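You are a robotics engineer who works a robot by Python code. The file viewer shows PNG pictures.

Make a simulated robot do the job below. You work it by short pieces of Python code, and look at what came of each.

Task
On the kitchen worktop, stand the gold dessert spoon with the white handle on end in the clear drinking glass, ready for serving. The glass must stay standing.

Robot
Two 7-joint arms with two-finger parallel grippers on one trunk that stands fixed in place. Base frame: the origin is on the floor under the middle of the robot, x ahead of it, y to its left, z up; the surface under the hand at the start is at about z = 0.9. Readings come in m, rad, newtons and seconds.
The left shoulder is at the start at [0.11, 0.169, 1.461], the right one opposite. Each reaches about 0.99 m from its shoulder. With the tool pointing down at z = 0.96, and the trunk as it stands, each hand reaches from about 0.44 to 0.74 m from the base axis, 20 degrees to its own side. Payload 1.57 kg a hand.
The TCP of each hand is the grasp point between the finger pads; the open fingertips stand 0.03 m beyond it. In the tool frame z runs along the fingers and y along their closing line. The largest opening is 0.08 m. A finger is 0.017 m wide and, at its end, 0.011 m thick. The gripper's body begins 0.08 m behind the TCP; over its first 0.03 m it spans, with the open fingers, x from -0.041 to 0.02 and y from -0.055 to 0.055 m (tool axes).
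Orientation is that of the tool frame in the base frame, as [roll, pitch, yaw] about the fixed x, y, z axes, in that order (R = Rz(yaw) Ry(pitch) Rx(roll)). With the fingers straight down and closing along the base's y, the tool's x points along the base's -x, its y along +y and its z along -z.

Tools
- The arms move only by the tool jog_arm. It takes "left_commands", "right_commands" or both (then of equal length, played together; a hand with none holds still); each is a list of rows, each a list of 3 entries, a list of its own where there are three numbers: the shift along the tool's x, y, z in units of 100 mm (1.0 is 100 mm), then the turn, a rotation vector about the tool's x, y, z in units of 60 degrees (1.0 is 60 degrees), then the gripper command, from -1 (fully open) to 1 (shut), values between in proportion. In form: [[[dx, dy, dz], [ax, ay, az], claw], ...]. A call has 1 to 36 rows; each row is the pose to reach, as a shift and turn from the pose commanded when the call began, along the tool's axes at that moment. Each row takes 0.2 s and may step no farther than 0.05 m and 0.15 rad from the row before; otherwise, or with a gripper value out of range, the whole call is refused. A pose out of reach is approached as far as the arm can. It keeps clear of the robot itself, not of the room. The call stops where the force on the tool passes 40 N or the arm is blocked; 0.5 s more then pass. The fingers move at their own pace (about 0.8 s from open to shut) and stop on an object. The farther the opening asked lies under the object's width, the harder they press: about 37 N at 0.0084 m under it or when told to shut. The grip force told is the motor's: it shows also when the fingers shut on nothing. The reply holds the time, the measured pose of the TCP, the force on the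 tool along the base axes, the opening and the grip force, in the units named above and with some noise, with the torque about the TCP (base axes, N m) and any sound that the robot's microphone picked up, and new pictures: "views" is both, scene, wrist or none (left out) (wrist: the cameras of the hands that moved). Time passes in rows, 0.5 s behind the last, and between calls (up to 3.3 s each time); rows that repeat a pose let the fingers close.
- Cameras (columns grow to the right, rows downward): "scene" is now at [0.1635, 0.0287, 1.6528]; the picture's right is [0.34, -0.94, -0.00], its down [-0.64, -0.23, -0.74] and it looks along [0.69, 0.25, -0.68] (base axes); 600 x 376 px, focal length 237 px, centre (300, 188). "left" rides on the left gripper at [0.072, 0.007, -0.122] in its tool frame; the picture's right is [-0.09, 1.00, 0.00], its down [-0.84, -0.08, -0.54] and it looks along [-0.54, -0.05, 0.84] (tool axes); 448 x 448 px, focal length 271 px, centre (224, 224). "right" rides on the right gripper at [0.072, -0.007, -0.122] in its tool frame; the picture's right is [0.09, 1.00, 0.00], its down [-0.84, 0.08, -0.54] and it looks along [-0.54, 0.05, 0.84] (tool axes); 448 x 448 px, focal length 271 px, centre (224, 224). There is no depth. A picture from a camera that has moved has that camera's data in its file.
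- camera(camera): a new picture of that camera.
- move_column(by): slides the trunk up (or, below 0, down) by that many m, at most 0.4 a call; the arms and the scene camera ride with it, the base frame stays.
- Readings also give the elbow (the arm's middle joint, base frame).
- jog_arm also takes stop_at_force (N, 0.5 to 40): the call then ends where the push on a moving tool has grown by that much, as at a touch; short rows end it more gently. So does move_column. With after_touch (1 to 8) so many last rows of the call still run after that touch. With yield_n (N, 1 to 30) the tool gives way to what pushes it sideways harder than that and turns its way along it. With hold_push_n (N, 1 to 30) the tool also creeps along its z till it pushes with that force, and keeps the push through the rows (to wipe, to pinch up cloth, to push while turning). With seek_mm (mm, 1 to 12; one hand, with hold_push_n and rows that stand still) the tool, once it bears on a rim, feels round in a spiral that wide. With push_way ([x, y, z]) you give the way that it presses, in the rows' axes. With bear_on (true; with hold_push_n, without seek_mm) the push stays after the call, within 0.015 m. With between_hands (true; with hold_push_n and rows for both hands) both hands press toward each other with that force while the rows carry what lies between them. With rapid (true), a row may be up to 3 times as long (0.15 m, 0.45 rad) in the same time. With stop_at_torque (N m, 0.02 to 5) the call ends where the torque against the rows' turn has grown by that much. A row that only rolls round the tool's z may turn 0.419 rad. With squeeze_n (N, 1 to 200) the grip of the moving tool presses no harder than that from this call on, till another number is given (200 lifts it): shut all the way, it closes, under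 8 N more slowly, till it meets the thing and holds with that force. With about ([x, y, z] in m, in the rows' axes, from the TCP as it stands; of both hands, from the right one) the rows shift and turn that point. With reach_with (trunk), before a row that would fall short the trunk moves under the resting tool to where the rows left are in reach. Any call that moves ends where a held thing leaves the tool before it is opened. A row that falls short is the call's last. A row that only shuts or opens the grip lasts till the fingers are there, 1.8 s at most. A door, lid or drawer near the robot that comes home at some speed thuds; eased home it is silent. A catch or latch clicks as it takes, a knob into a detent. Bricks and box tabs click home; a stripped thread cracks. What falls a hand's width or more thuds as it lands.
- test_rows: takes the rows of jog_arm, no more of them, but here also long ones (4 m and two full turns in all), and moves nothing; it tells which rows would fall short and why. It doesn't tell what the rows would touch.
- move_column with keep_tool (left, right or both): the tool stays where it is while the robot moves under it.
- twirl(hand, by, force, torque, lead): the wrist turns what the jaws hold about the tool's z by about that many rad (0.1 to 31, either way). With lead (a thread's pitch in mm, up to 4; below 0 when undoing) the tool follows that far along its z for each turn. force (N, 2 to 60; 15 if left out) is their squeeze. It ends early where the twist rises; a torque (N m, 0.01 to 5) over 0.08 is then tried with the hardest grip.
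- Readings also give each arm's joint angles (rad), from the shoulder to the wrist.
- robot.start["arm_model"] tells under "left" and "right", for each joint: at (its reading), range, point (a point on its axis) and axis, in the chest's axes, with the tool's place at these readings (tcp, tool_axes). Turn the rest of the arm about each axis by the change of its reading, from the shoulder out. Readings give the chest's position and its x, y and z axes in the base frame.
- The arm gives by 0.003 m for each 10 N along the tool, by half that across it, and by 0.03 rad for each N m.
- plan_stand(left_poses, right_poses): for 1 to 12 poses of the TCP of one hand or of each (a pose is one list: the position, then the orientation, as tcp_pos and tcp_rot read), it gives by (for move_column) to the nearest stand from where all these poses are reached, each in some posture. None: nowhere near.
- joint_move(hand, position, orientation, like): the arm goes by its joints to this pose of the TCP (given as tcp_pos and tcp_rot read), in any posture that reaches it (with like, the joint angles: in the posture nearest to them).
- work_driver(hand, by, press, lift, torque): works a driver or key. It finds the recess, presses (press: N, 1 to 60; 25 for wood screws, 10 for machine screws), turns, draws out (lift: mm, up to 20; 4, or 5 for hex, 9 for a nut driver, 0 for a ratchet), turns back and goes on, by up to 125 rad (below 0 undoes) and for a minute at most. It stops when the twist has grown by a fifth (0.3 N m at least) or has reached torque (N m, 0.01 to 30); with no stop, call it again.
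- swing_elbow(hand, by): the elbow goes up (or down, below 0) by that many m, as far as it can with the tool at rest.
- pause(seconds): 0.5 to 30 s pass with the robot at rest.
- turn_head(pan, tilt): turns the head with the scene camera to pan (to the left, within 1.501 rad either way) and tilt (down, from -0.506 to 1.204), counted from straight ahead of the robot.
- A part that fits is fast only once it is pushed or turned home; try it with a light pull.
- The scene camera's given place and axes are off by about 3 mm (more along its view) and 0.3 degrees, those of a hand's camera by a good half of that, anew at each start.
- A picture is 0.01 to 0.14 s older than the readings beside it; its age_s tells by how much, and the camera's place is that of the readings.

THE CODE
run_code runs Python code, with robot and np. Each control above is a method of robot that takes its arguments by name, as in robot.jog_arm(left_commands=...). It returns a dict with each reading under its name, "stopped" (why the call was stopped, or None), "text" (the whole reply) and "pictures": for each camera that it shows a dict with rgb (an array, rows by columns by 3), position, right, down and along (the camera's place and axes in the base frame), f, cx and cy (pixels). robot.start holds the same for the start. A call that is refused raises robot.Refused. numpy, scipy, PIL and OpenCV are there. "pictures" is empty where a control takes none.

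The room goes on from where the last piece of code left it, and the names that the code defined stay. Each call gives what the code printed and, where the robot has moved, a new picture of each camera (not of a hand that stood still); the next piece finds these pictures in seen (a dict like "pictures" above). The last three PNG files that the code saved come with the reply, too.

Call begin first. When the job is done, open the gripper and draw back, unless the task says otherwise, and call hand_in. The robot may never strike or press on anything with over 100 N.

Request:
begin()

```text
The code runs in /workdir/runs/start0.
time_s: 0.0
left_tcp_pos: [0.6035, 0.3787, 1.1635]
left_tcp_rot: [-3.141, -0.002, 3.141]
left_ft_force: [-0.3, 0.4, 0.1]
left_moment: [-0.03, 0.02, 0.02]
left_gripper_width: 0.0799
left_grip_force: 0.0
left_joint angles: [1.325, 0.592, -0.588, 0.108, 0.213, -0.689, -0.052]
left_elbow: [0.4075, 0.3688, 1.3794]
right_tcp_pos: [0.6616, -0.2646, 1.2083]
right_tcp_rot: [3.141, 0.0, 3.14]
right_ft_force: [-0.1, 0.0, 0.4]
right_moment: [0.01, 0.04, 0.0]
right_gripper_width: 0.0801
right_grip_force: 0.1
right_joint angles: [0.885, 0.642, -0.443, 0.075, 0.316, -0.691, 0.127]
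right_elbow: [0.4667, -0.2904, 1.4263]
trunk travel left (down, up): [-0.775, 0.115]
chest position: [0.0036, 0.0015, 1.3759]
chest axes: [[1.0, -0.0004, -0.0031], [0.0004, 1.0, -0.0003], [0.0031, 0.0003, 1.0]]
head pan, tilt: [0.346, 0.742]
at 0 s; pictures: scene, right, left
```

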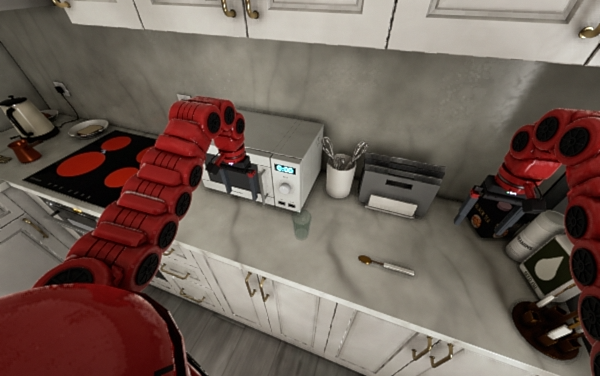

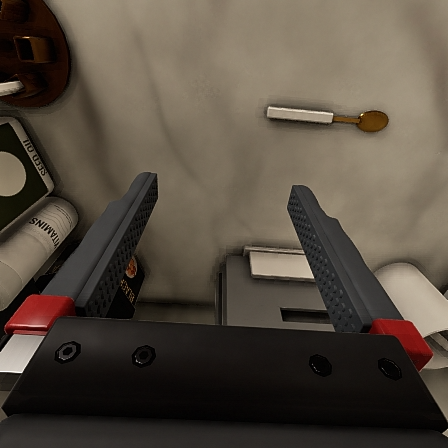

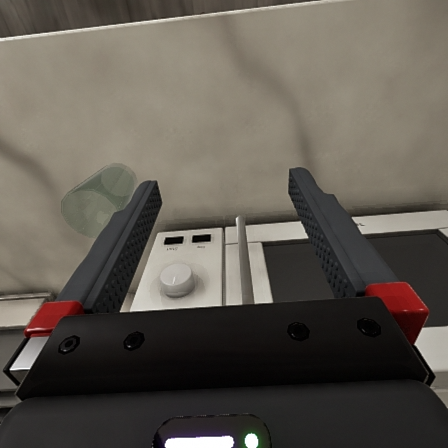

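```python
from PIL import Image
import cv2
print(robot.start.keys())
for k,p in robot.start['pictures'].items():
    print(k,{a:(np.round(b,4) if a!='rgb' else b.shape) for a,b in p.items()})
print(robot.start['arm_model'])
def crop(p,x0,y0,x1,y1,s,name):
    im=Image.fromarray(p['rgb'][y0:y1,x0:x1]).resize(((x1-x0)*s,(y1-y0)*s),Image.BICUBIC)
    im.save(name)
P=robot.start['pictures']
crop(P['scene'],260,130,460,300,5,'a.png')
crop(P['right'],250,80,410,160,6,'b.png')
crop(P['left'],40,140,180,260,6,'c.png')
```

```text
dict_keys(['stopped', 'text', 'time_s', 'left_tcp_pos', 'left_tcp_rot', 'left_ft_force', 'left_moment', 'left_gripper_width', 'left_grip_force', 'left_joint angles', 'left_elbow', 'right_tcp_pos', 'right_tcp_rot', 'right_ft_force', 'right_moment', 'right_gripper_width', 'right_grip_force', 'right_joint angles', 'right_elbow', 'trunk travel left (down, up)', 'chest position', 'chest axes', 'head pan, tilt', 'pictures', 'arm_model'])
scene {'position': array([0.1635, 0.0287, 1.6528]), 'right': array([ 3.386e-01, -9.409e-01, -8.000e-04]), 'down': array([-0.6381, -0.229 , -0.7352]), 'along': array([ 0.6916,  0.2494, -0.6779]), 'f': np.float64(237.1), 'cx': np.float64(300.0), 'cy': np.float64(188.0), 'age_s': np.float64(0.024), 'rgb': (376, 600, 3)}
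right {'position': array([ 0.5903, -0.2699,  1.3316]), 'right': array([-9.120e-02,  9.958e-01,  2.000e-04]), 'down': array([0.8355, 0.0763, 0.544 ]), 'along': array([ 0.5418,  0.0498, -0.839 ]), 'f': np.float64(271.2), 'cx': np.float64(224.0), 'cy': np.float64(224.0), 'age_s': np.float64(0.021), 'rgb': (448, 448, 3)}
left {'position': array([0.5316, 0.3875, 1.2861]), 'right': array([ 9.220e-02,  9.958e-01, -9.000e-04]), 'down': array([ 0.8372, -0.077 ,  0.5415]), 'along': array([ 0.5391, -0.0508, -0.8407]), 'f': np.float64(271.2), 'cx': np.float64(224.0), 'cy': np.float64(224.0), 'age_s': np.float64(0.028), 'rgb': (448, 448, 3)}
{'left': {'at': [1.3254, 0.59114, -0.58818, 0.10804, 0.21363, -0.68993, -0.05271], 'range': [[-2.46091, 2.46091], [-0.41888, 0.64577], [-0.62832, 0.62832], [-0.29671, 0.64577], [-2.86234, 2.86234], [-0.68068, 0.68068], [-3.00197, 3.00197]], 'point': [[0.1054, 0.1689, 0.086], [0.1266, 0.2518, -0.0686], [0.1827, 0.3442, -0.0472], [0.4034, 0.3688, 0.0071], [0.4537, 0.3714, 0.0349], [0.5948, 0.3788, 0.0065], [0.5951, 0.3788, -0.0535]], 'axis': [[-0.0031, -0.0003, 1.0], [2.9101, -0.7288, 0.0089], [-0.1038, -0.3906, 1.9587], [0.614, -3.8824, -0.7416], [-0.8742, -0.0459, -0.4834], [0.157, -2.9959, 0.0007], [-0.0053, -0.0001, 1.0]], 'slides': [False, False, False, False, False, False, False], 'tcp': [0.5959, 0.3788, -0.2085], 'tool_axes': [[-1.0, 0.0003, -0.0053], [0.0003, 1.0, 0.0001], [0.0053, 0.0001, -1.0]]}, 'right': {'at': [0.88506, 0.64263, -0.44349, 0.07435, 0.31573, -0.69167, 0.12741], 'range': [[-2.46091, 2.46091], [-0.41888, 0.64577], [-0.62832, 0.62832], [-0.29671, 0.64577], [-2.86234, 2.86234], [-0.68068, 0.68068], [-3.00197, 3.00197]], 'point': [[0.1054, -0.1698, 0.0858], [0.1627, -0.2392, -0.0613], [0.2467, -0.3031, -0.0228], [0.4632, -0.2888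, 0.0522], [0.513, -0.2824, 0.0804], [0.6531, -0.2645, 0.0525], [0.6534, -0.2644, -0.0075]], 'axis': [[0.0031, 0.0003, -1.0], [-2.322, -1.8996, -0.0079], [0.4486, -0.5406, -1.8726], [-0.1202, -3.8489, 1.0823], [0.8656, 0.1103, 0.4885], [0.3801, -2.9758, -0.0013], [0.0058, 0.0012, -1.0]], 'slides': [False, False, False, False, False, False, False], 'tcp': [0.6543, -0.2642, -0.1625], 'tool_axes': [[-1.0, 0.0004, -0.0058], [0.0004, 1.0, 0.0012], [0.0058, 0.0012, -1.0]]}}
at 0 s; pictures: a.png, b.png, c.png
```

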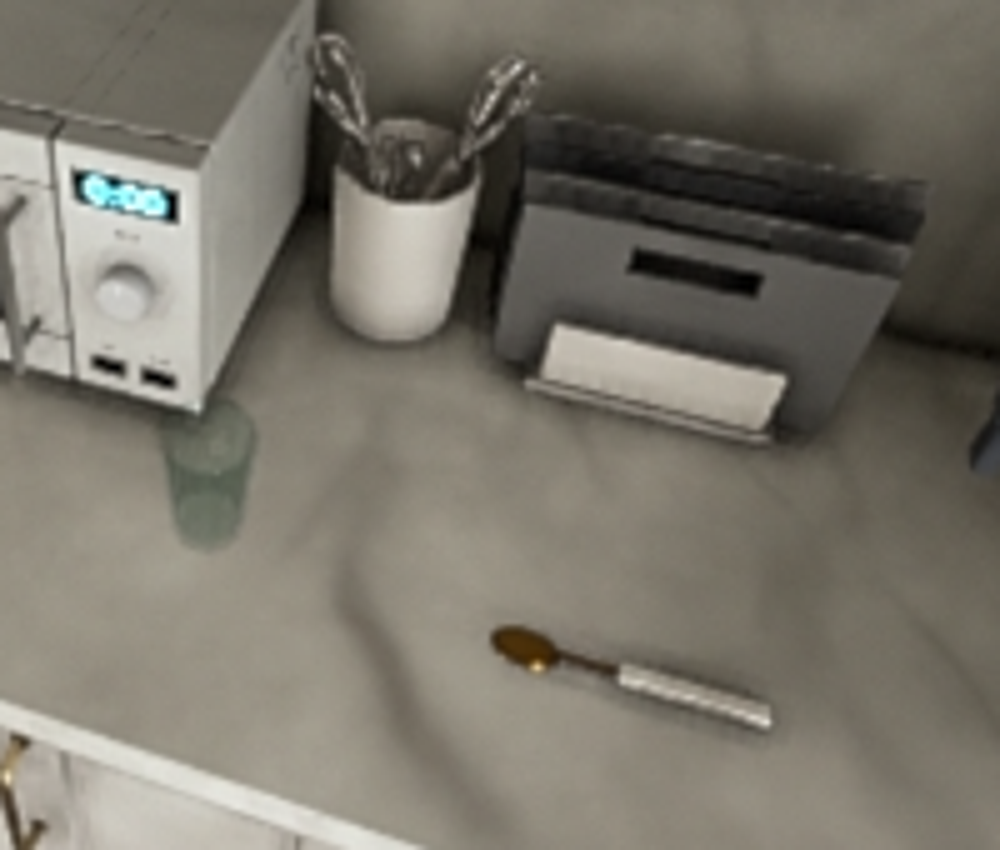

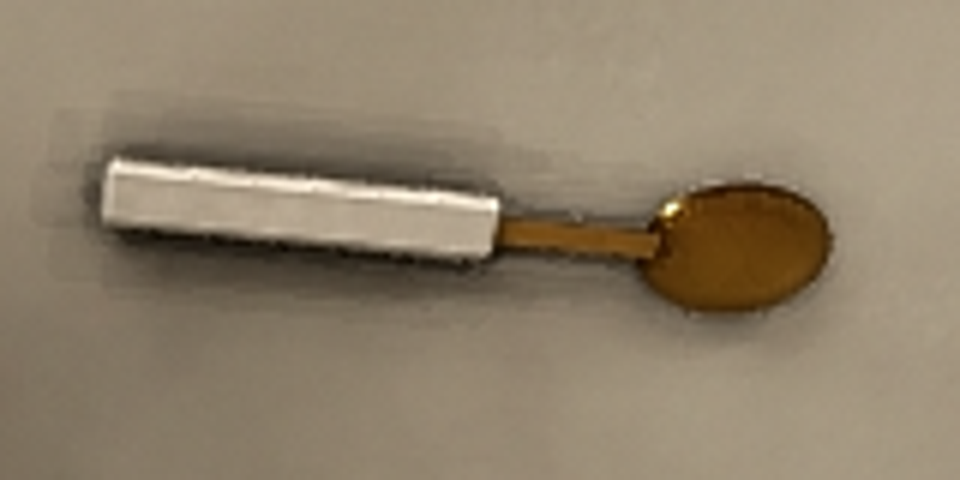

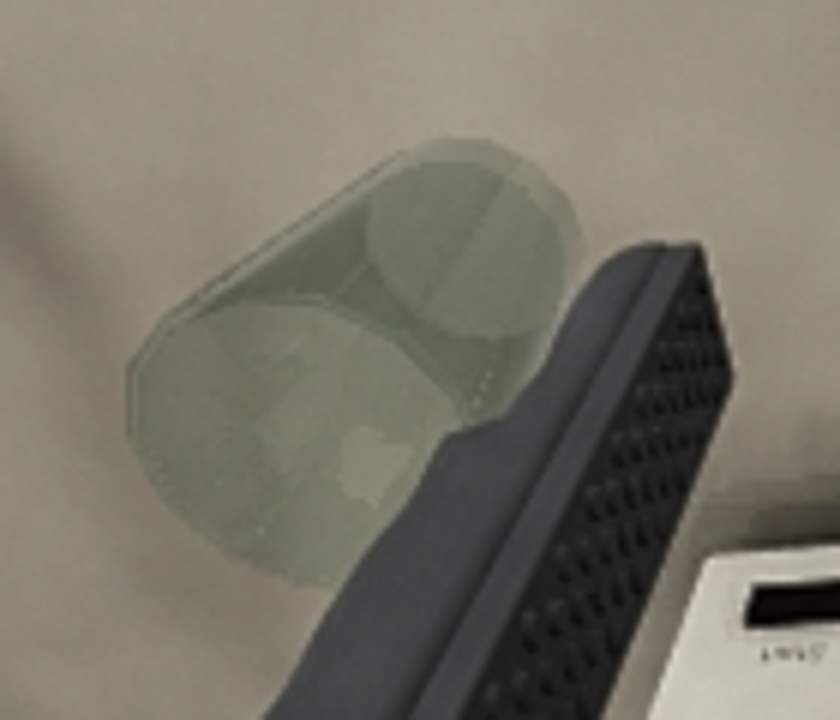

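```python
from scipy.spatial.transform import Rotation as Rot
def ray(p,u,v):
    d=np.array(p['along'])+np.array(p['right'])*(u-p['cx'])/p['f']+np.array(p['down'])*(v-p['cy'])/p['f']
    return np.array(p['position']),d/np.linalg.norm(d)
def onz(p,u,v,z):
    o,d=ray(p,u,v); return o+d*(z-o[2])/d[2]
def tri(*obs):
    A=np.zeros((3,3));b=np.zeros(3);rs=[ray(*o) for o in obs]
    for o,d in rs:
        M=np.eye(3)-np.outer(d,d);A+=M;b+=M@o
    x=np.linalg.solve(A,b)
    return x,[round(float(np.linalg.norm(np.cross(x-o,d))),4) for o,d in rs]
def proj(p,X):
    d=np.array(X)-p['position'];z=d@p['along']
    return np.array([p['cx']+p['f']*(d@p['right'])/z,p['cy']+p['f']*(d@p['down'])/z])
np.set_printoptions(precision=4,suppress=True)
S,Rr,L=P['scene'],P['right'],P['left']
print('tip',tri((S,260+490/5,130+638/5),(Rr,250+833/6,80+245/6)))
print('neck',tri((S,260+620/5,130+675/5),(Rr,250+497/6,80+228/6)))
print('end',tri((S,260+771/5,130+715/5),(Rr,250+107/6,80+190/6)))
print('glass bottom',tri((S,260+208/5,130+520/5),(L,40+470/6,140+245/6)))
print('glass top',tri((S,260+210/5,130+436/5),(L,40+300/6,140+445/6)))
for uv in [(260,130+705/5),(260+400/5,300),(180,242),(560,372)]:
    print('edge',onz(S,*uv,0.9))
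for nm,uv in dict(micro=(260+200/5,130+412/5),crock=(260+390/5,130+340/5),rack1=(260+528/5,130+385/5),rack2=(260+775/5,130+443/5),wall=(260+950/5,130+345/5)).items():
    print(nm,onz(S,*uv,0.9))
```

```text
tip (array([ 0.6595, -0.0114,  0.8988]), [0.0007, 0.0007])
neck (array([ 0.6616, -0.0998,  0.9006]), [0.0025, 0.0025])
end (array([ 0.6626, -0.1984,  0.9029]), [0.0009, 0.0009])
glass bottom (array([0.6852, 0.2105, 0.9018]), [0.0001, 0.0001])
glass top (array([0.6846, 0.2092, 1.0024]), [0.0002, 0.0002])
edge [0.4944 0.2927 0.9   ]
edge [0.4919 0.0158 0.9   ]
edge [0.4975 0.6287 0.9   ]
edge [ 0.5056 -0.5498  0.9   ]
micro [0.7888 0.2543 0.9   ]
crock [0.9268 0.1231 0.9   ]
rack1 [ 0.9134 -0.0012  0.9   ]
rack2 [ 0.9166 -0.2016  0.9   ]
wall [ 1.0892 -0.3479  0.9   ]
at 0 s; pictures: none, as the robot has not moved
```

```python
r=robot.turn_head(pan=-0.25,tilt=0.8)
S2=r['pictures']['scene']
crop(S2,0,0,600,376,2,'a.png')
state=r
def Rm(rpy): return Rot.from_euler('xyz',rpy).as_matrix()
def rpy(R): return Rot.from_matrix(R).as_euler('xyz')
def pose(h,st=None):
    st=st or state
    return np.array(st[h+'_tcp_pos']),Rm(st[h+'_tcp_rot'])
def mkR(z,x):
    z=np.array(z,float);z/=np.linalg.norm(z);x=np.array(x,float);x=x-z*(x@z);x/=np.linalg.norm(x)
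    return np.column_stack([x,np.cross(z,x),z])
def row(p0,R0,p,R,g):
    return [list(map(float,R0.T@(np.array(p)-p0)/0.1)),list(map(float,Rot.from_matrix(R0.T@R).as_rotvec()/(np.pi/3))),float(g)]
def rows_for(h,wps,g,step=0.03,astep=0.1,start=None):
    p0,R0=start or pose(h); out=[];pa,Ra=p0,R0
    for p,R in wps:
        p=np.array(p,float);rv=Rot.from_matrix(Ra.T@R).as_rotvec()
        n=int(max(1,np.ceil(np.linalg.norm(p-pa)/step),np.ceil(np.linalg.norm(rv)/astep)))
        for i in range(1,n+1):
            out.append(row(p0,R0,pa+(p-pa)*i/n,Ra@Rot.from_rotvec(rv*i/n).as_matrix(),g))
        pa,Ra=p,R
    return out
p0,R0=pose('right')
for a in (0,30,45):
  for sx in (1,-1):
    ar=np.radians(a)
    Rg=mkR([0,np.sin(ar),-np.cos(ar)],[0,sx,0])
    pg=np.array([0.662,-0.16,0.905])-0.026*Rg[:,2]
    t=robot.test_rows(right_commands=[row(p0,R0,pg+[0,0,0.12],Rg,-1),row(p0,R0,pg,Rg,-1)])
    print(a,sx,t['text'])
```

```text
0 1 every row is in reach
0 -1 every row is in reach
30 1 every row is in reach
30 -1 every row is in reach
45 1 right hand would fall short: row 2 (row 2: the arm can't take that pose from this posture; short by 0.01 m and 0.0 rad; the last pose is in reach with the trunk moved by -0.05 m; with reach_with the robot looks for a place from which the rows are in reach)
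45 -1 right hand would fall short: row 2 (row 2: the arm can't take that pose from this posture; short by 0.01 m and 0.0 rad; the last pose is in reach with the trunk moved by -0.05 m; with reach_with the robot looks for a place from which the rows are in reach)
at 1 s; pictures: scene, a.png
```

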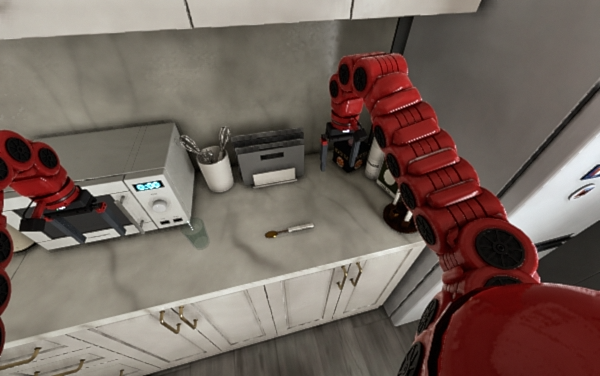

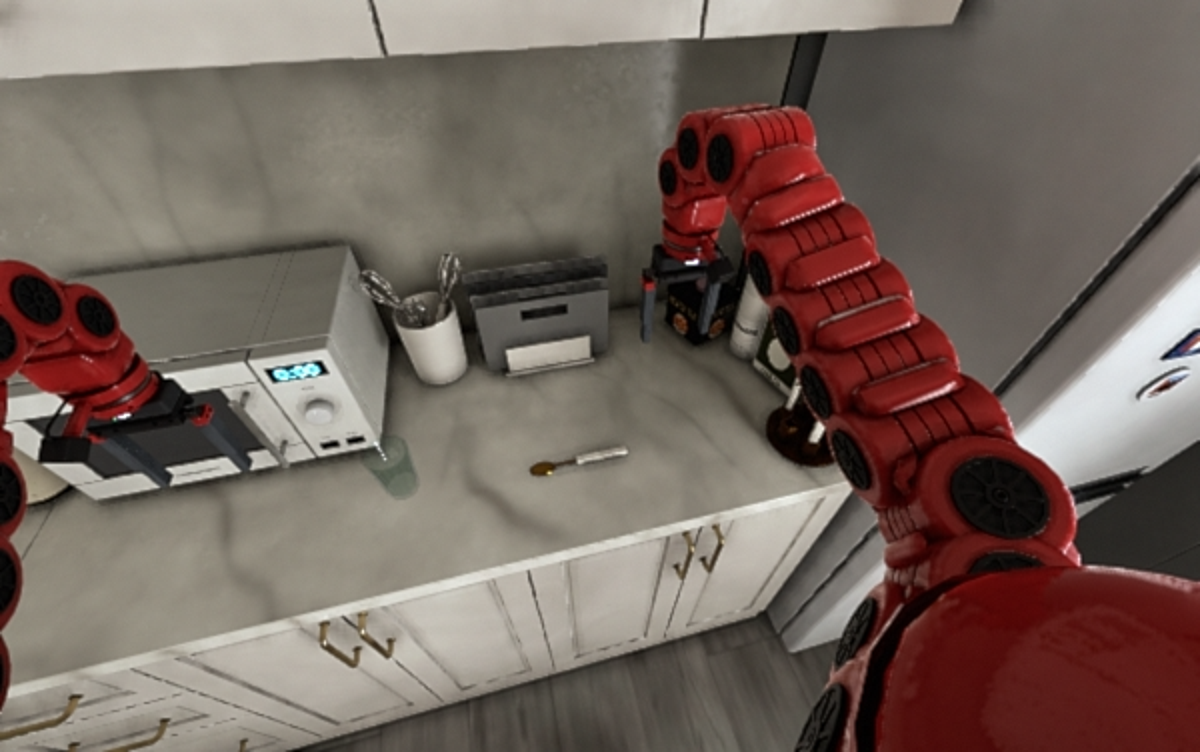

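```python
for x in (0.72,0.76,0.8):
    o,d=ray(S2,192,28); print('cab edge',o+d*(x-o[0])/d[0])
print('micro top corner',tri((S,260+207/5,130+148/5),(S2,327/2,338/2)))
o,d=ray(S,260+207/5,130+148/5); print(o+d*(0.785-o[0])/d[0])
def go(h,wps,g,step=0.03,astep=0.1,hold=1,**kw):
    global state
    rows=rows_for(h,wps,g,step,astep)
    rows+= [rows[-1]]*hold
    assert len(rows)<=36,len(rows)
    t=robot.test_rows(**{h+'_commands':rows})
    if 'every row is in reach' not in t['text'] and not kw.pop('force',False):
        print('NOT MOVED',t['text']); return None
    kw.pop('force',None)
    r=robot.jog_arm(**{h+'_commands':rows},**kw); state=r
    p,R=pose(h)
    print(h,'stopped',r['stopped'],'pos',p,'err',p-np.array(wps[-1][0]),'rot err',Rot.from_matrix(R@wps[-1][1].T).as_rotvec(),'F',r[h+'_ft_force'],'w',r[h+'_gripper_width'],'q',r[h+'_joint angles'])
    for l in r['text'].split('\n'):
        if 'sound' in l.lower() or 'heard' in l.lower(): print(l)
    return r
Rd=mkR([0,0,-1],[-1,0,0])
r=go('left',[([0.65,0.215,1.13],Rd)],-1,views='wrist')
G1=r['pictures']['left']
crop(G1,150,80,310,260,5,'a.png')
```

```text
cab edge [0.72   0.0464 1.5373]
cab edge [0.76   0.0511 1.5294]
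cab edge [0.8    0.0559 1.5214]
micro top corner (array([0.8296, 0.2635, 1.1417]), [0.0006, 0.0006])
[0.785  0.2476 1.1767]
left stopped None pos [0.6493 0.2151 1.1301] err [-0.0007  0.0001  0.0001] rot err [-0.0006  0.002  -0.0016] F [0.7, -0.5, 0.6] w 0.0799 q [1.019, 0.59, -0.604, 0.077, 0.199, -0.648, 0.253]
at 4 s; pictures: scene, left, a.png
```

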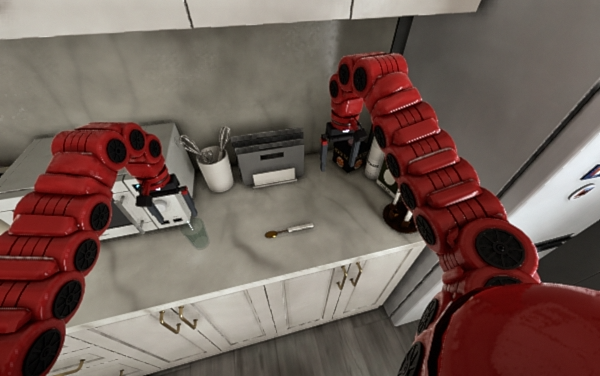

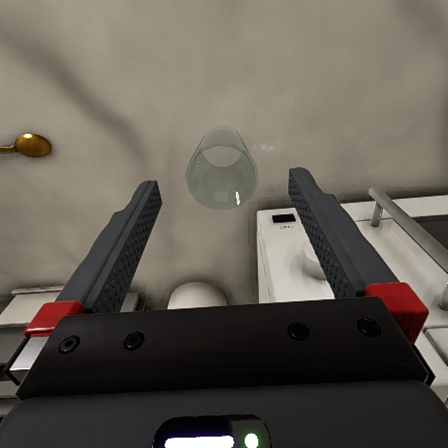

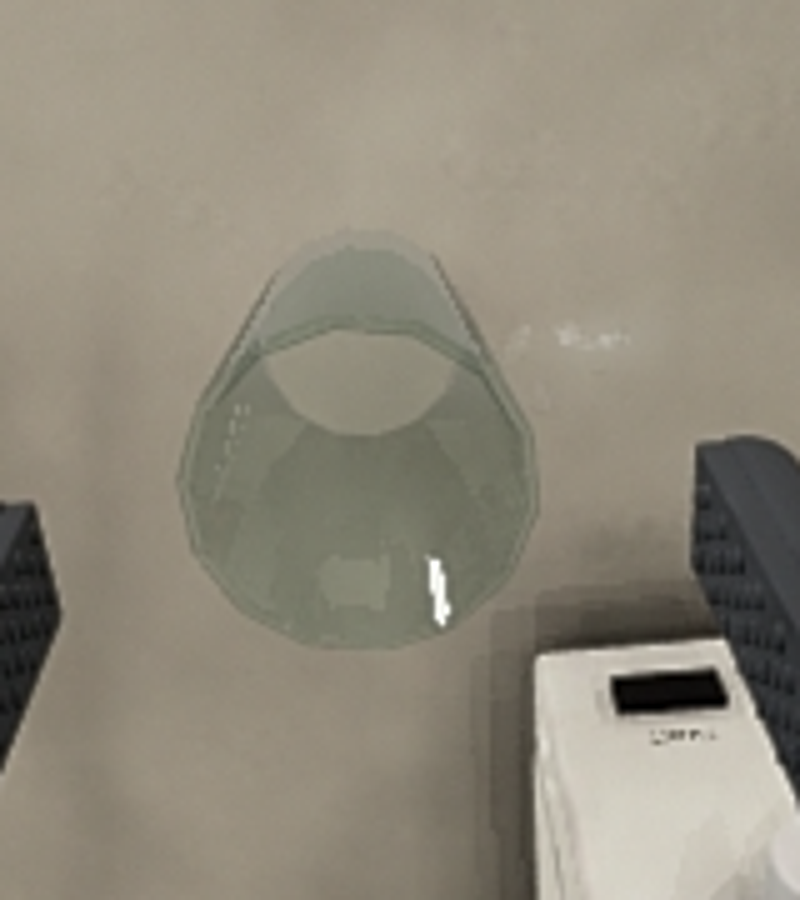

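```python
from scipy.optimize import least_squares
def fitc(obs,z0):
    def res(v):
        out=[]
        for p,pts in obs:
            for u,w in pts:
                X=onz(p,u,w,v[2]); out.append(np.hypot(X[0]-v[0],X[1]-v[1])-v[3])
        return out
    s=least_squares(res,[0.685,0.21,z0,0.035]); return s.x,np.std(s.fun)
c1=lambda pts:[(150+u/5,80+v/5) for u,v in pts]
c0=lambda pts:[(40+u/6,140+v/6) for u,v in pts]
rim1=c1([(177,482),(190,550),(238,612),(310,645),(400,647),(480,615),(528,560),(540,505),(532,432),(482,360),(412,322),(335,317),(257,342),(200,402)])
rim0=c0([(126,372),(128,432),(170,510),(240,568),(320,590),(170,322),(240,296),(325,295),(400,335),(460,400)])
print('rim',fitc([(G1,rim1),(L,rim0)],1.0))
b1=c1([(262,345),(300,412),(360,436),(420,415),(457,355),(420,268),(360,246),(300,268)])
b0=c0([(367,230),(400,300),(490,338),(565,275),(530,190),(450,160),(390,180)])
print('bottom',fitc([(G1,b1),(L,b0)],0.9))
print(onz(G1,150+535/5,80+655/5,0.91),onz(G1,371,190,0.95))
# viewing pose for left hand: back and to the left, looking at the glass
pl,Rl=pose('left')
for pos,z,x in [([0.60,0.42,1.12],[0.0,-0.6,-0.8],[-0.3,0.8,-0.6]),([0.60,0.42,1.12],[0.2,-0.6,-0.8],[-1,0,0]),([0.6,0.40,1.10],[0.3,-0.8,-0.5],[-1,0,0]),([0.6,0.40,1.10],[0.3,-0.8,-0.5],[0,0,-1]),([0.6,0.40,1.10],[0.3,-0.8,-0.5],[0,0,1])]:
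    R=mkR(z,x)
    print(robot.test_rows(left_commands=[row(pl,Rl,[0.6,0.38,1.16],Rl,-1),row(pl,Rl,pos,R,-1)])['text'])
```

```text
rim (array([0.6852, 0.2098, 1.0018, 0.0358]), np.float64(0.0009073939430849365))
bottom (array([0.6858, 0.2093, 0.9017, 0.0248]), np.float64(0.0007067089328897173))
[0.778 0.251 0.91 ] [0.7379 0.3875 0.95  ]
left hand would fall short: row 2 (row 2: joint 6 at its end (1 is at the shoulder); short by 0.005 m and 0.105 rad; no clear posture reaches the last pose from here; it does with the tool turned by [0.244, 0.052, -0.052] rad about the base axes; with reach_with the robot looks for a place from which the rows are in reach)
every row is in reach
every row is in reach
left hand would fall short: row 2 (row 2: joint 3, 6 at its end (1 is at the shoulder); short by 0.057 m and 1.414 rad; another posture of the arm reaches the last pose; with reach_with the robot looks for a place from which the rows are in reach)
left hand would fall short: row 2 (row 2: joint 6 at its end (1 is at the shoulder); short by 0.036 m and 1.204 rad; another posture of the arm reaches the last pose; with reach_with the robot looks for a place from which the rows are in reach)
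at 4 s; pictures: scene
```

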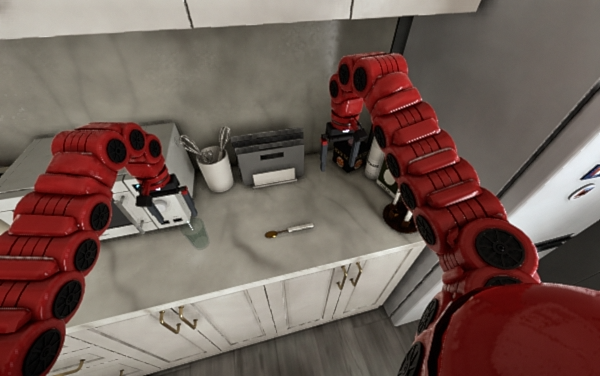

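```python
Rv=mkR([0.3,-0.65,-0.7],[-1,0,0])
r=go('left',[([0.6,0.36,1.16],Rd),([0.6,0.44,1.13],Rv)],-1,views='wrist')
GC=np.array([0.6854,0.2096])
def spoonR(az,th):
    # spoon frame at pickup: s=+y. result: rotation taking pickup frame to final one; hand points along azimuth az
    return Rot.from_euler('z',az+np.pi/2).as_matrix()@Rot.from_euler('x',-th).as_matrix()
p0,R0=pose('right')
for a in (30,40):
  ar=np.radians(a)
  Rg=mkR([0,np.sin(ar),-np.cos(ar)],[0,1,0])
  gp=np.array([0.662,-0.16,0.906]); pg=gp-0.026*Rg[:,2]
  tip_t=Rg.T@(np.array([0.66,-0.011,0.905])-pg)
  for az in (10,30,50):
    wps=[(pg+[0,0,0.12],Rg),(pg,Rg),(pg+[0,0,0.25],Rg)]
    for th,tz in ((90,1.04),(90,0.91),(62,0.91)):
        R=spoonR(np.radians(az),np.radians(th))@Rg
        wps.append((np.array([*GC,tz])-R@tip_t,R))
    t=robot.test_rows(right_commands=[row(p0,R0,p,R,-1) for p,R in wps])
    print(a,az,wps[4][0],wps[4][1][:,2],t['text'])
```

```text
NOT MOVED left hand would fall short: row 4 (row 4: joint 3, 6 at its end (1 is at the shoulder); short by 0.024 m and 0.017 rad; another posture of the arm reaches the last pose; with reach_with the robot looks for a place from which the rows are in reach)
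30 10 [0.6619 0.2075 1.072 ] [ 0.8529  0.1504 -0.5   ] right hand would fall short: row 4, 5, 6 (row 4: joint 3, 6 at its end (1 is at the shoulder); short by 0.237 m and 1.431 rad; no clear posture reaches the last pose from here; it does with the tool turned by [0.436, 0.07, 0.279] rad about the base axes; with reach_with the robot looks for a place from which the rows are in reach)
30 30 [0.664  0.1996 1.072 ] [ 0.75   0.433 -0.5  ] right hand would fall short: row 4, 5, 6 (row 4: joint 3, 6 at its end (1 is at the shoulder); short by 0.254 m and 1.693 rad; no clear posture reaches the last pose from here; it does with the tool turned by [0.454, -0.157, 0.192] rad about the base axes; with reach_with the robot looks for a place from which the rows are in reach)
30 50 [0.6688 0.1929 1.072 ] [ 0.5567  0.6634 -0.5   ] right hand would fall short: row 4, 6 (row 4: joint 3, 6 at its end (1 is at the shoulder); short by 0.239 m and 1.763 rad; no clear posture reaches the last pose from here; it does with the tool turned by [0.489, 0.0, 0.192] rad about the base axes; with reach_with the robot looks for a place from which the rows are in reach)
40 10 [0.6645 0.2079 1.0757] [ 0.7544  0.133  -0.6428] right hand would fall short: row 4, 5, 6 (row 4: joint 3, 6 at its end (1 is at the shoulder); short by 0.171 m and 0.995 rad; no clear posture reaches the last pose from here; it does with the tool turned by [0.087, -0.524, 0.0] rad about the base axes; with reach_with the robot looks for a place from which the rows are in reach)
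40 30 [0.6663 0.2009 1.0757] [ 0.6634  0.383  -0.6428] right hand would fall short: row 4, 6 (row 4: joint 3, 6 at its end (1 is at the shoulder); short by 0.17 m and 1.117 rad; no clear posture reaches the last pose from here; with reach_with the robot looks for a place from which the rows are in reach)
40 50 [0.6704 0.1949 1.0757] [ 0.4924  0.5868 -0.6428] right hand would fall short: row 6 (row 6: the arm would meet the other arm; short by 0.053 m and 0.314 rad; no clear posture reaches the last pose from here; with reach_with the robot looks for a place from which the rows are in reach)
at 4 s; pictures: scene
```

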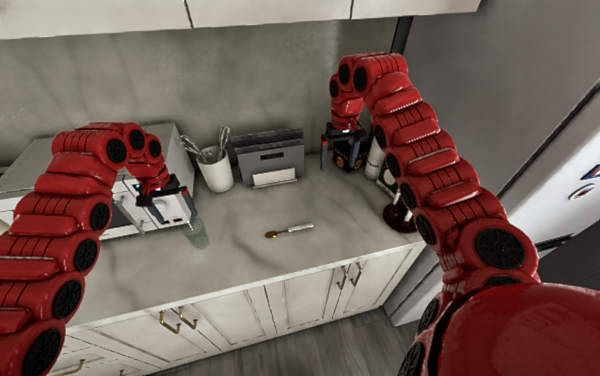

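```python
r=go('left',[([0.63,0.33,1.13],Rd),([0.6,0.44,1.13],Rv)],-1,views='wrist')
AM=robot.start['arm_model']
def fk(h,q,chest=None):
    m=AM[h];T=np.eye(4);pts=[]
    for i in range(7):
        ax=np.array(m['axis'][i]);pt=np.array(m['point'][i])
        pts.append(T[:3,:3]@pt+T[:3,3])
        Rj=Rot.from_rotvec(ax*(q[i]-m['at'][i])).as_matrix()
        J=np.eye(4);J[:3,:3]=Rj;J[:3,3]=pt-Rj@pt
        T=T@J
    C=np.array(state['chest axes']).T;c=np.array(state['chest position']) if chest is None else chest
    p=T[:3,:3]@np.array(m['tcp'])+T[:3,3];R=T[:3,:3]@np.array(m['tool_axes']).T
    return C@p+c,C@R,np.array(pts)@C.T+c
for h in ('left','right'):
    p,R,pts=fk(h,state[h+'_joint angles']);print(p,pose(h)[0],Rot.from_matrix(R@pose(h)[1].T).as_rotvec());print(pts)
print(state['text'])
```

```text
left stopped None pos [0.5995 0.4403 1.129 ] err [-0.0005  0.0003 -0.001 ] rot err [ 0.0012 -0.0045  0.0021] F [0.2, -0.1, 0.0] w 0.0799 q [1.288, 0.548, -0.278, 0.01, 0.838, -0.616, -0.449]
[0.6005 0.4174 1.1653] [0.5995 0.4403 1.129 ] [-0.004  -0.0039  0.0006]
[[0.1099 0.1699 1.4584]
 [0.1337 0.2519 1.3037]
 [0.1938 0.344  1.3114]
 [0.3607 0.4917 1.3622]
 [0.4034 0.5298 1.3681]
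 [0.5345 0.5572 1.3147]
 [0.5529 0.5182 1.273 ]]
[ 0.6593 -0.2632  1.214 ] [ 0.6617 -0.2641  1.2086] [-0.0021 -0.0114  0.0005]
[[ 0.1098 -0.1688  1.4584]
 [ 0.1673 -0.2377  1.3111]
 [ 0.2516 -0.3004  1.3511]
 [ 0.4673 -0.2864  1.4284]
 [ 0.5171 -0.2802  1.4567]
 [ 0.6573 -0.2629  1.429 ]
 [ 0.6578 -0.263   1.369 ]]
time_s: 7.4
left_tcp_pos: [0.5995, 0.4403, 1.129]
left_tcp_rot: [-2.37, 0.226, -2.929]
left_ft_force: [0.2, -0.1, 0.0]
left_moment: [0.01, -0.01, -0.01]
left_gripper_width: 0.0799
left_grip_force: 0.1
left_joint angles: [1.288, 0.548, -0.278, 0.01, 0.838, -0.616, -0.449]
left_elbow: [0.3514, 0.5051, 1.3293]
right_tcp_pos: [0.6617, -0.2641, 1.2086]
right_tcp_rot: [3.141, -0.002, 3.14]
right_ft_force: [-0.1, -0.4, -0.1]
right_moment: [0.02, -0.03, -0.02]
right_gripper_width: 0.0801
right_grip_force: 0.1
right_joint angles: [0.876, 0.648, -0.436, 0.072, 0.323, -0.691, 0.124]
right_elbow: [0.4689, -0.2887, 1.4289]
left joints allow a turn about the tool's z of: [2.618, -3.665]
trunk travel left (down, up): [-0.775, 0.115]
chest position: [0.0042, 0.001, 1.3728]
chest axes: [[1.0, -0.0001, -0.0029], [0.0001, 1.0, -0.0005], [0.0029, 0.0005, 1.0]]
head pan, tilt: [-0.25, 0.799]
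at 7 s; pictures: scene, left
```

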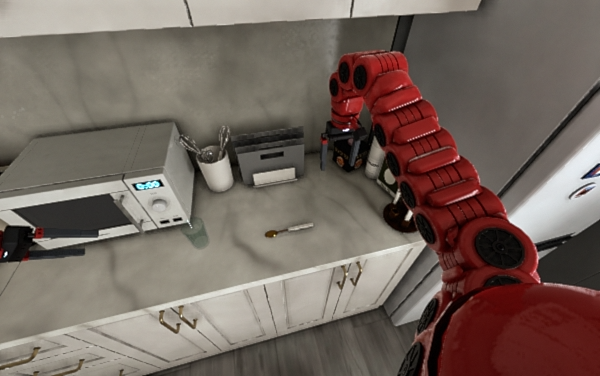

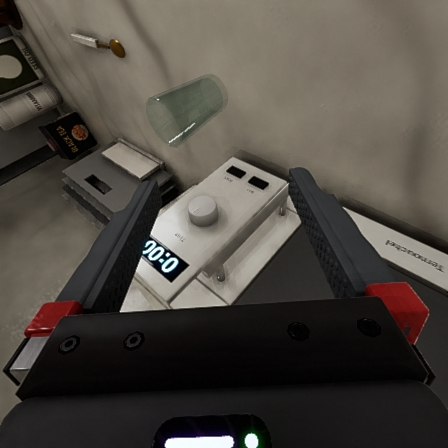

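```python
p0,R0=pose('right')
for a in (30,40):
  ar=np.radians(a)
  Rg=mkR([0,np.sin(ar),-np.cos(ar)],[0,1,0])
  gp=np.array([0.662,-0.16,0.906]); pg=gp-0.026*Rg[:,2]
  tip_t=Rg.T@(np.array([0.66,-0.011,0.905])-pg)
  for az in (20,40,60,80):
    wps=[(pg+[0,0,0.12],Rg),(pg,Rg),(pg+[0,0,0.15],Rg)]
    for th,tz in ((70,1.03),(75,0.91),(60,0.91)):
        R=spoonR(np.radians(az),np.radians(th))@Rg
        wps.append((np.array([*GC,tz])-R@tip_t,R))
    t=robot.test_rows(right_commands=[row(p0,R0,p,R,-1) for p,R in wps])
    print(a,az,wps[4][0],wps[4][1][:,2],t['text'])
    print('   ',robot.plan_stand(right_poses=[list(map(float,[*p,*rpy(R)])) for p,R in wps])['text'])
```

```text
30 20 [0.7028 0.2181 1.0726] [ 0.6645  0.2418 -0.7071] right hand would fall short: row 6 (row 6: the arm can't take that pose from this posture; short by 0.005 m and 0.035 rad; no clear posture reaches the last pose from here; it does with the tool turned by [0.209, 0.07, 0.14] rad about the base axes; with reach_with the robot looks for a place from which the rows are in reach)
    by: None
30 40 [0.6988 0.2235 1.0726] [ 0.5417  0.4545 -0.7071] right hand would fall short: row 6 (row 6: the arm can't take that pose from this posture; short by 0.004 m and 0.017 rad; no clear posture reaches the last pose from here; it does with the tool turned by [0.244, -0.035, 0.087] rad about the base axes; with reach_with the robot looks for a place from which the rows are in reach)
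    by: None
30 60 [0.6933 0.2272 1.0726] [ 0.3536  0.6124 -0.7071] right hand would fall short: row 6 (row 6: the arm can't take that pose from this posture; short by 0.007 m and 0.035 rad; no clear posture reaches the last pose from here; it does with the tool turned by [-0.105, -0.192, -0.14] rad about the base axes; with reach_with the robot looks for a place from which the rows are in reach)
    by: None
30 80 [0.6868 0.2289 1.0726] [ 0.1228  0.6964 -0.7071] right hand would fall short: row 6 (row 6: the arm can't take that pose from this posture; short by 0.021 m and 0.122 rad; no clear posture reaches the last pose from here; it does with the tool turned by [-0.035, -0.227, -0.14] rad about the base axes; with reach_with the robot looks for a place from which the rows are in reach)
    by: None
40 20 [0.706  0.2192 1.0755] [ 0.539   0.1962 -0.8192] right hand would fall short: row 6 (row 6: the arm can't take that pose from this posture; short by 0.022 m and 0.122 rad; no clear posture reaches the last pose from here; it does with the tool turned by [0.227, -0.122, 0.07] rad about the base axes; with reach_with the robot looks for a place from which the rows are in reach)
    by: None
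40 40 [0.7015 0.2257 1.0755] [ 0.4394  0.3687 -0.8192] right hand would fall short: row 6 (row 6: the arm can't take that pose from this posture; short by 0.02 m and 0.122 rad; no clear posture reaches the last pose from here; it does with the tool turned by [0.175, -0.192, 0.0] rad about the base axes; with reach_with the robot looks for a place from which the rows are in reach)
    by: None
40 60 [0.695  0.2302 1.0755] [ 0.2868  0.4967 -0.8192] right hand would fall short: row 6 (row 6: the arm can't take that pose from this posture; short by 0.025 m and 0.157 rad; no clear posture reaches the last pose from here; it does with the tool turned by [0.227, -0.122, 0.0] rad about the base axes; with reach_with the robot looks for a place from which the rows are in reach)
    by: None
40 80 [0.6874 0.2323 1.0755] [ 0.0996  0.5649 -0.8192] right hand would fall short: row 4, 6 (row 4: the arm can't take that pose from this posture; short by 0.03 m and 0.192 rad; no clear posture reaches the last pose from here; it does with the tool turned by [0.157, -0.209, -0.07] rad about the base axes; with reach_with the robot looks for a place from which the rows are in reach)
    by: None
at 7 s; pictures: scene
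```

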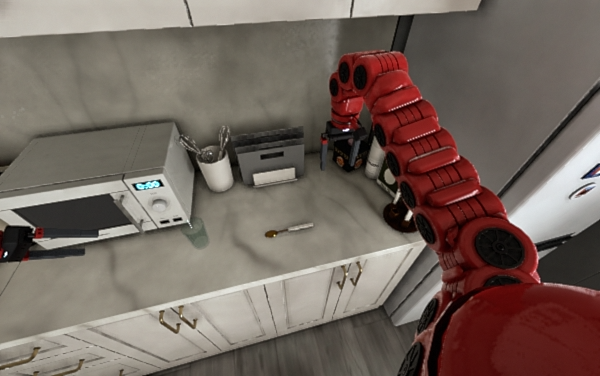

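```python
for a in (20,25,30):
  ar=np.radians(a)
  Rg=mkR([0,np.sin(ar),-np.cos(ar)],[0,1,0])
  gp=np.array([0.662,-0.165,0.906]); pg=gp-0.026*Rg[:,2]
  tip_t=Rg.T@(np.array([0.66,-0.011,0.905])-pg)
  for az in (20,35,50):
    d=np.array([np.cos(np.radians(az)),np.sin(np.radians(az))])
    wps=[(pg+[0,0,0.12],Rg),(pg,Rg),(pg+[0,0,0.15],Rg)]
    for th,tz,o,dy in ((75,1.03,0,-0.2),(78,1.03,-0.01,0),(78,0.91,-0.018,0),(60,0.905,-0.02,0)):
        R=spoonR(np.radians(az),np.radians(th))@Rg
        wps.append((np.array([*(GC+o*d+[0,dy]),tz])-R@tip_t,R))
    wps.append((wps[-1][0]-0.08*R[:,2],R))
    t=robot.test_rows(right_commands=[row(p0,R0,p,R,-1) for p,R in wps])
    print(a,az,wps[4][0],wps[4][1][:,2],t['text'])
```

```text
20 20 [0.6838 0.2111 1.1946] [ 0.7969  0.29   -0.5299] right hand would fall short: row 4 (row 4: joint 3, 6 at its end (1 is at the shoulder); short by 0.161 m and 1.606 rad; another posture of the arm reaches the last pose; with reach_with the robot looks for a place from which the rows are in reach)
20 35 [0.6834 0.2107 1.1946] [ 0.6947  0.4864 -0.5299] right hand would fall short: row 4 (row 4: joint 3, 6 at its end (1 is at the shoulder); short by 0.166 m and 1.763 rad; another posture of the arm reaches the last pose; with reach_with the robot looks for a place from which the rows are in reach)
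20 50 [0.6832 0.2101 1.1946] [ 0.5451  0.6496 -0.5299] right hand would fall short: row 4 (row 4: joint 3, 6 at its end (1 is at the shoulder); short by 0.165 m and 1.885 rad; another posture of the arm reaches the last pose; with reach_with the robot looks for a place from which the rows are in reach)
25 20 [0.685  0.2116 1.1965] [ 0.7505  0.2731 -0.6018] right hand would fall short: row 4 (row 4: joint 3, 6 at its end (1 is at the shoulder); short by 0.143 m and 1.396 rad; another posture of the arm reaches the last pose; with reach_with the robot looks for a place from which the rows are in reach)
25 35 [0.6845 0.2114 1.1965] [ 0.6542  0.4581 -0.6018] right hand would fall short: row 4 (row 4: joint 3, 6 at its end (1 is at the shoulder); short by 0.144 m and 1.501 rad; another posture of the arm reaches the last pose; with reach_with the robot looks for a place from which the rows are in reach)
25 50 [0.684  0.2111 1.1965] [ 0.5134  0.6118 -0.6018] right hand would fall short: row 4 (row 4: joint 3, 6 at its end (1 is at the shoulder); short by 0.139 m and 1.571 rad; another posture of the arm reaches the last pose; with reach_with the robot looks for a place from which the rows are in reach)
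30 20 [0.6863 0.2121 1.1982] [ 0.6983  0.2542 -0.6691] right hand would fall short: row 4 (row 4: joint 3, 6 at its end (1 is at the shoulder); short by 0.114 m and 1.1 rad; another posture of the arm reaches the last pose; with reach_with the robot looks for a place from which the rows are in reach)
30 35 [0.6857 0.2122 1.1982] [ 0.6087  0.4263 -0.6691] right hand would fall short: row 4 (row 4: joint 3, 6 at its end (1 is at the shoulder); short by 0.106 m and 1.082 rad; another posture of the arm reaches the last pose; with reach_with the robot looks for a place from which the rows are in reach)
30 50 [0.685  0.2122 1.1982] [ 0.4777  0.5693 -0.6691] every row is in reach
at 7 s; pictures: scene
```

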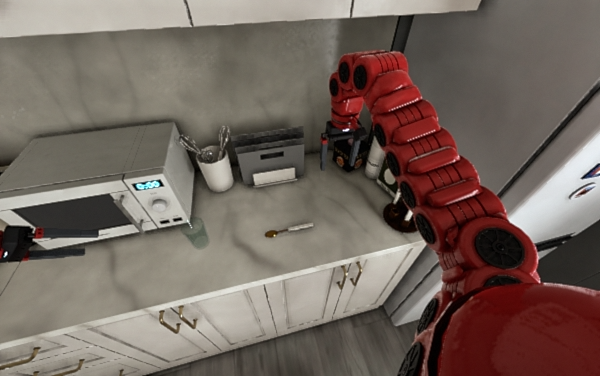

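```python
ar=np.radians(30)
Rg=mkR([0,np.sin(ar),-np.cos(ar)],[0,1,0])
gp=np.array([0.662,-0.165,0.906]); pg=gp-0.026*Rg[:,2]
r=go('right',[(pg+[0,0.0,0.11],Rg)],-1,astep=0.08,views='wrist')
if r:
    H1=r['pictures']['right']
    crop(H1,112,0,336,330,3,'a.png')
```

```text
right stopped None pos [ 0.661 -0.177  1.039] err [-0.001   0.001   0.0005] rot err [-0.0026 -0.004   0.0029] F [0.1, 0.0, 0.0] w 0.0801 q [0.986, 0.565, -0.483, -0.03, 0.623, -0.513, 1.518]
at 13 s; pictures: scene, right, a.png
```

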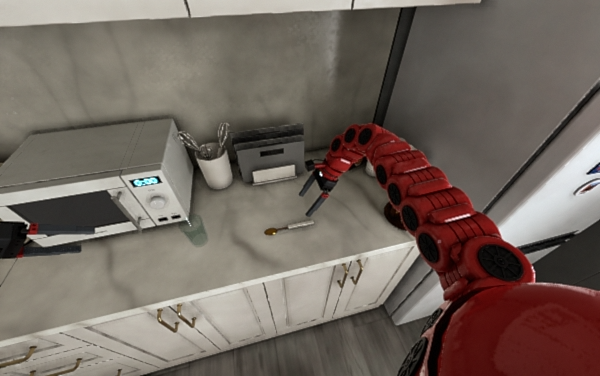

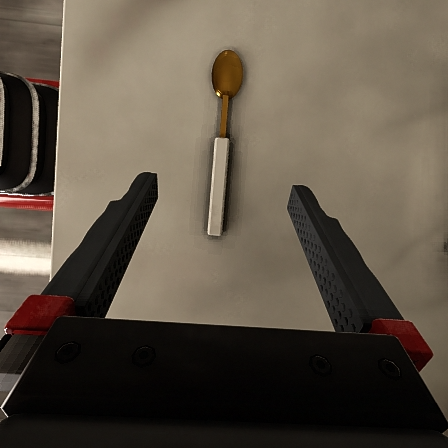

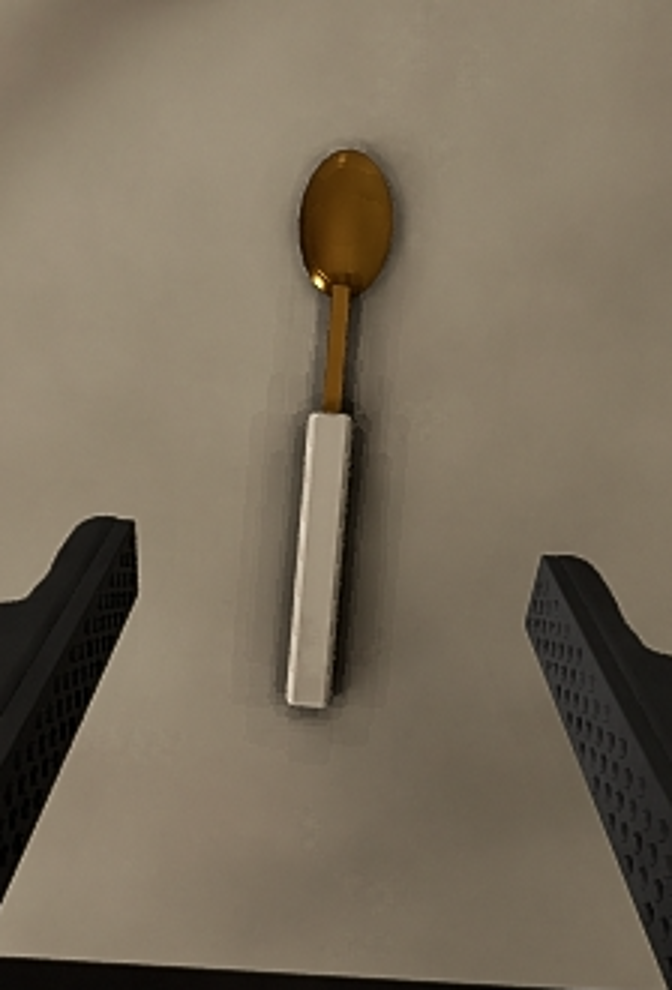

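```python
ch=lambda u,v:(H1,112+u/3,v/3)
cr=lambda u,v:(Rr,250+u/6,80+v/6)
print('tip',tri(ch(347,149),cr(834,245)))
print('neck',tri(ch(330,413),cr(498,228)))
print('end',tri(ch(307,707),cr(106,190)))
print('neck bowl',tri(ch(341,285),cr(660,245)))
for z in (0.905,0.912):
    print(z,[onz(*ch(u,v),z) for u,v in [(308,414),(351,414),(286,704),(331,706),(347,149),(299,225),(394,225)]])
V=robot.camera(camera='left')['pictures']['left']
crop(V,55,15,145,75,10,'a.png')
crop(H1,190,120,250,250,7,'b.png')
```

```text
tip (array([ 0.6572, -0.0225,  0.9168]), [0.001, 0.001])
neck (array([ 0.6587, -0.1086,  0.9283]), [0.0001, 0.0001])
end (array([ 0.6599, -0.2003,  0.9187]), [0.0008, 0.0008])
neck bowl (array([ 0.6586, -0.0713,  0.9316]), [0.0003, 0.0003])
0.905 [array([ 0.6518, -0.1035,  0.905 ]), array([ 0.6661, -0.1021,  0.905 ]), array([ 0.6523, -0.2008,  0.905 ]), array([ 0.6676, -0.2002,  0.905 ]), array([ 0.6575, -0.0169,  0.905 ]), array([ 0.6438, -0.0428,  0.905 ]), array([ 0.675 , -0.0394,  0.905 ])]
0.912 [array([ 0.6518, -0.1053,  0.912 ]), array([ 0.6658, -0.1039,  0.912 ]), array([ 0.6523, -0.2001,  0.912 ]), array([ 0.6672, -0.1996,  0.912 ]), array([ 0.6574, -0.0209,  0.912 ]), array([ 0.6441, -0.0461,  0.912 ]), array([ 0.6745, -0.0429,  0.912 ])]
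at 13 s; pictures: a.png, b.png
```

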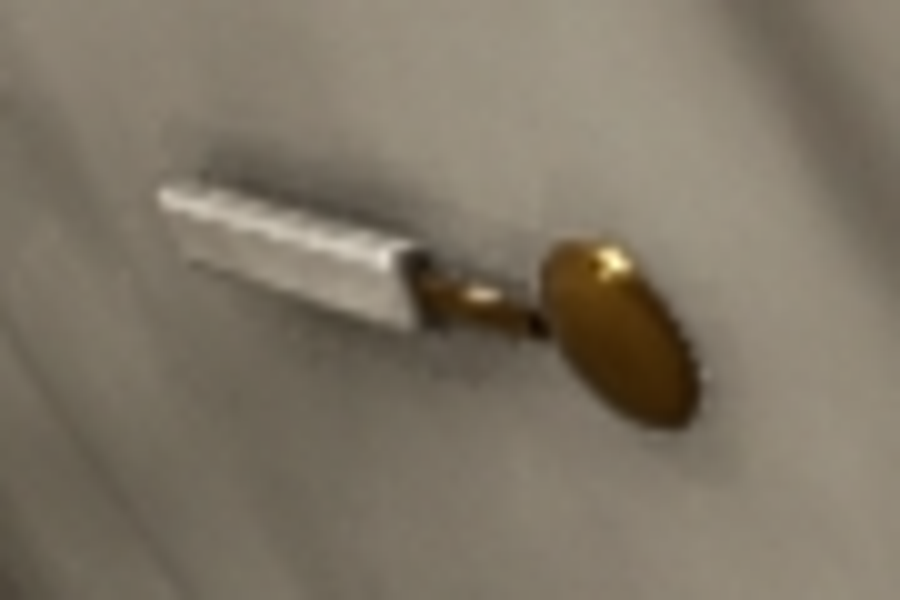

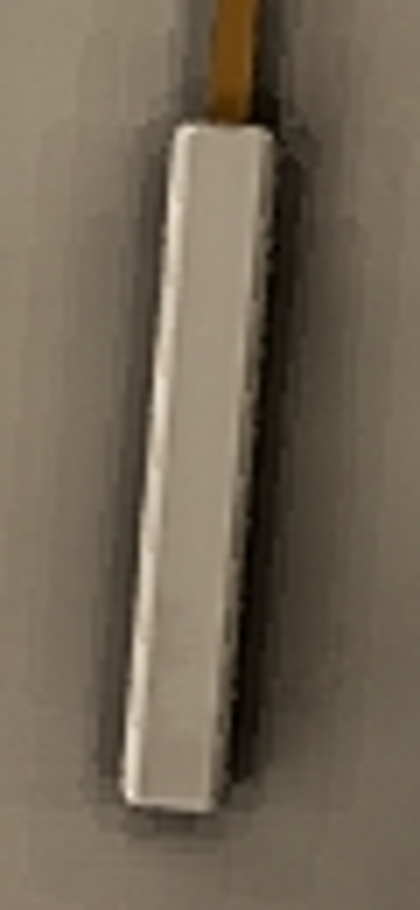

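```python
r=go('right',[(pg+[0.085,0.0,0.08],Rg)],-1,views='wrist',hold=2)
if r:
    H2=r['pictures']['right']
    crop(H2,60,0,220,300,4,'a.png')
```

```text
NOT MOVED right hand would fall short: row 3, 4, 5, 6 (row 3: the arm can't take that pose from this posture; short by 0.015 m and 0.0 rad; no clear posture reaches the last pose from here; it does with the tool turned by [0.0, -0.227, -0.14] rad about the base axes; with reach_with the robot looks for a place from which the rows are in reach)
at 13 s; pictures: scene
```

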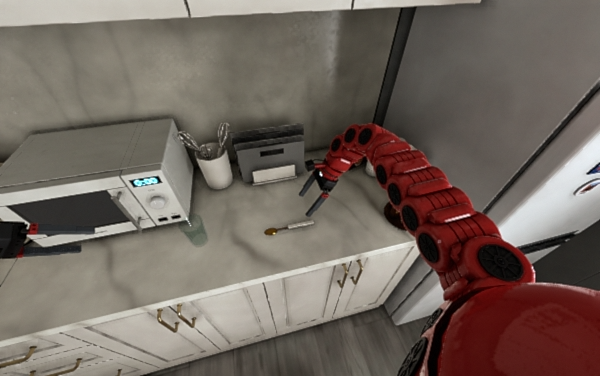

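```python
r=go('right',[(pg+[-0.095,0.0,0.075],Rg)],-1,views='wrist',hold=2)
if r:
    H2=r['pictures']['right']
    crop(H2,260,0,420,300,4,'a.png')
```

```text
NOT MOVED right hand would fall short: row 2, 3, 4, 5, 6 (row 2: joint 2, 3 at its end (1 is at the shoulder); short by 0.005 m and 0.0 rad; another posture of the arm reaches the last pose; with reach_with the robot looks for a place from which the rows are in reach)
at 13 s; pictures: scene
```

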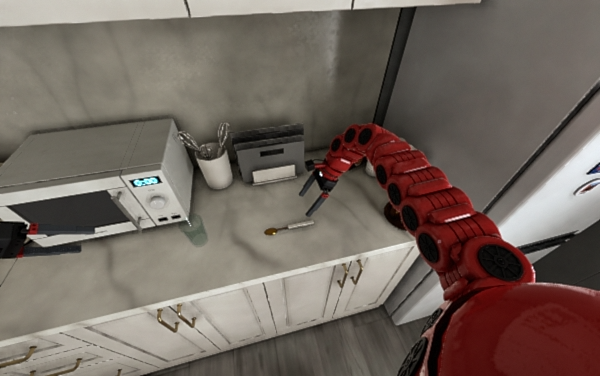

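```python
r=go('right',[(pg+[0.03,0.01,0.055],Rg)],-1,views='wrist',hold=2)
if r:
    H2=r['pictures']['right']
    crop(H2,100,0,260,300,4,'a.png')
r=go('right',[(pg+[-0.04,0.01,0.055],Rg)],-1,views='wrist',hold=2)
if r:
    H3=r['pictures']['right']
    crop(H3,200,0,360,300,4,'b.png')
```

```text
right stopped None pos [ 0.6932 -0.1679  0.9836] err [0.0012 0.0001 0.0001] rot err [ 0.0024 -0.0014 -0.0026] F [0.6, 0.8, -0.1] w 0.0801 q [0.627, 0.501, -0.257, -0.003, 0.489, -0.52, 1.44]
right stopped None pos [ 0.621  -0.1648  0.9844] err [-0.001   0.0032  0.0009] rot err [ 0.0014  0.0031 -0.002 ] F [-0.4, -0.1, 1.0] w 0.0801 q [1.239, 0.419, -0.628, 0.042, 0.229, -0.546, 1.592]
at 16 s; pictures: scene, right, a.png, b.png
```

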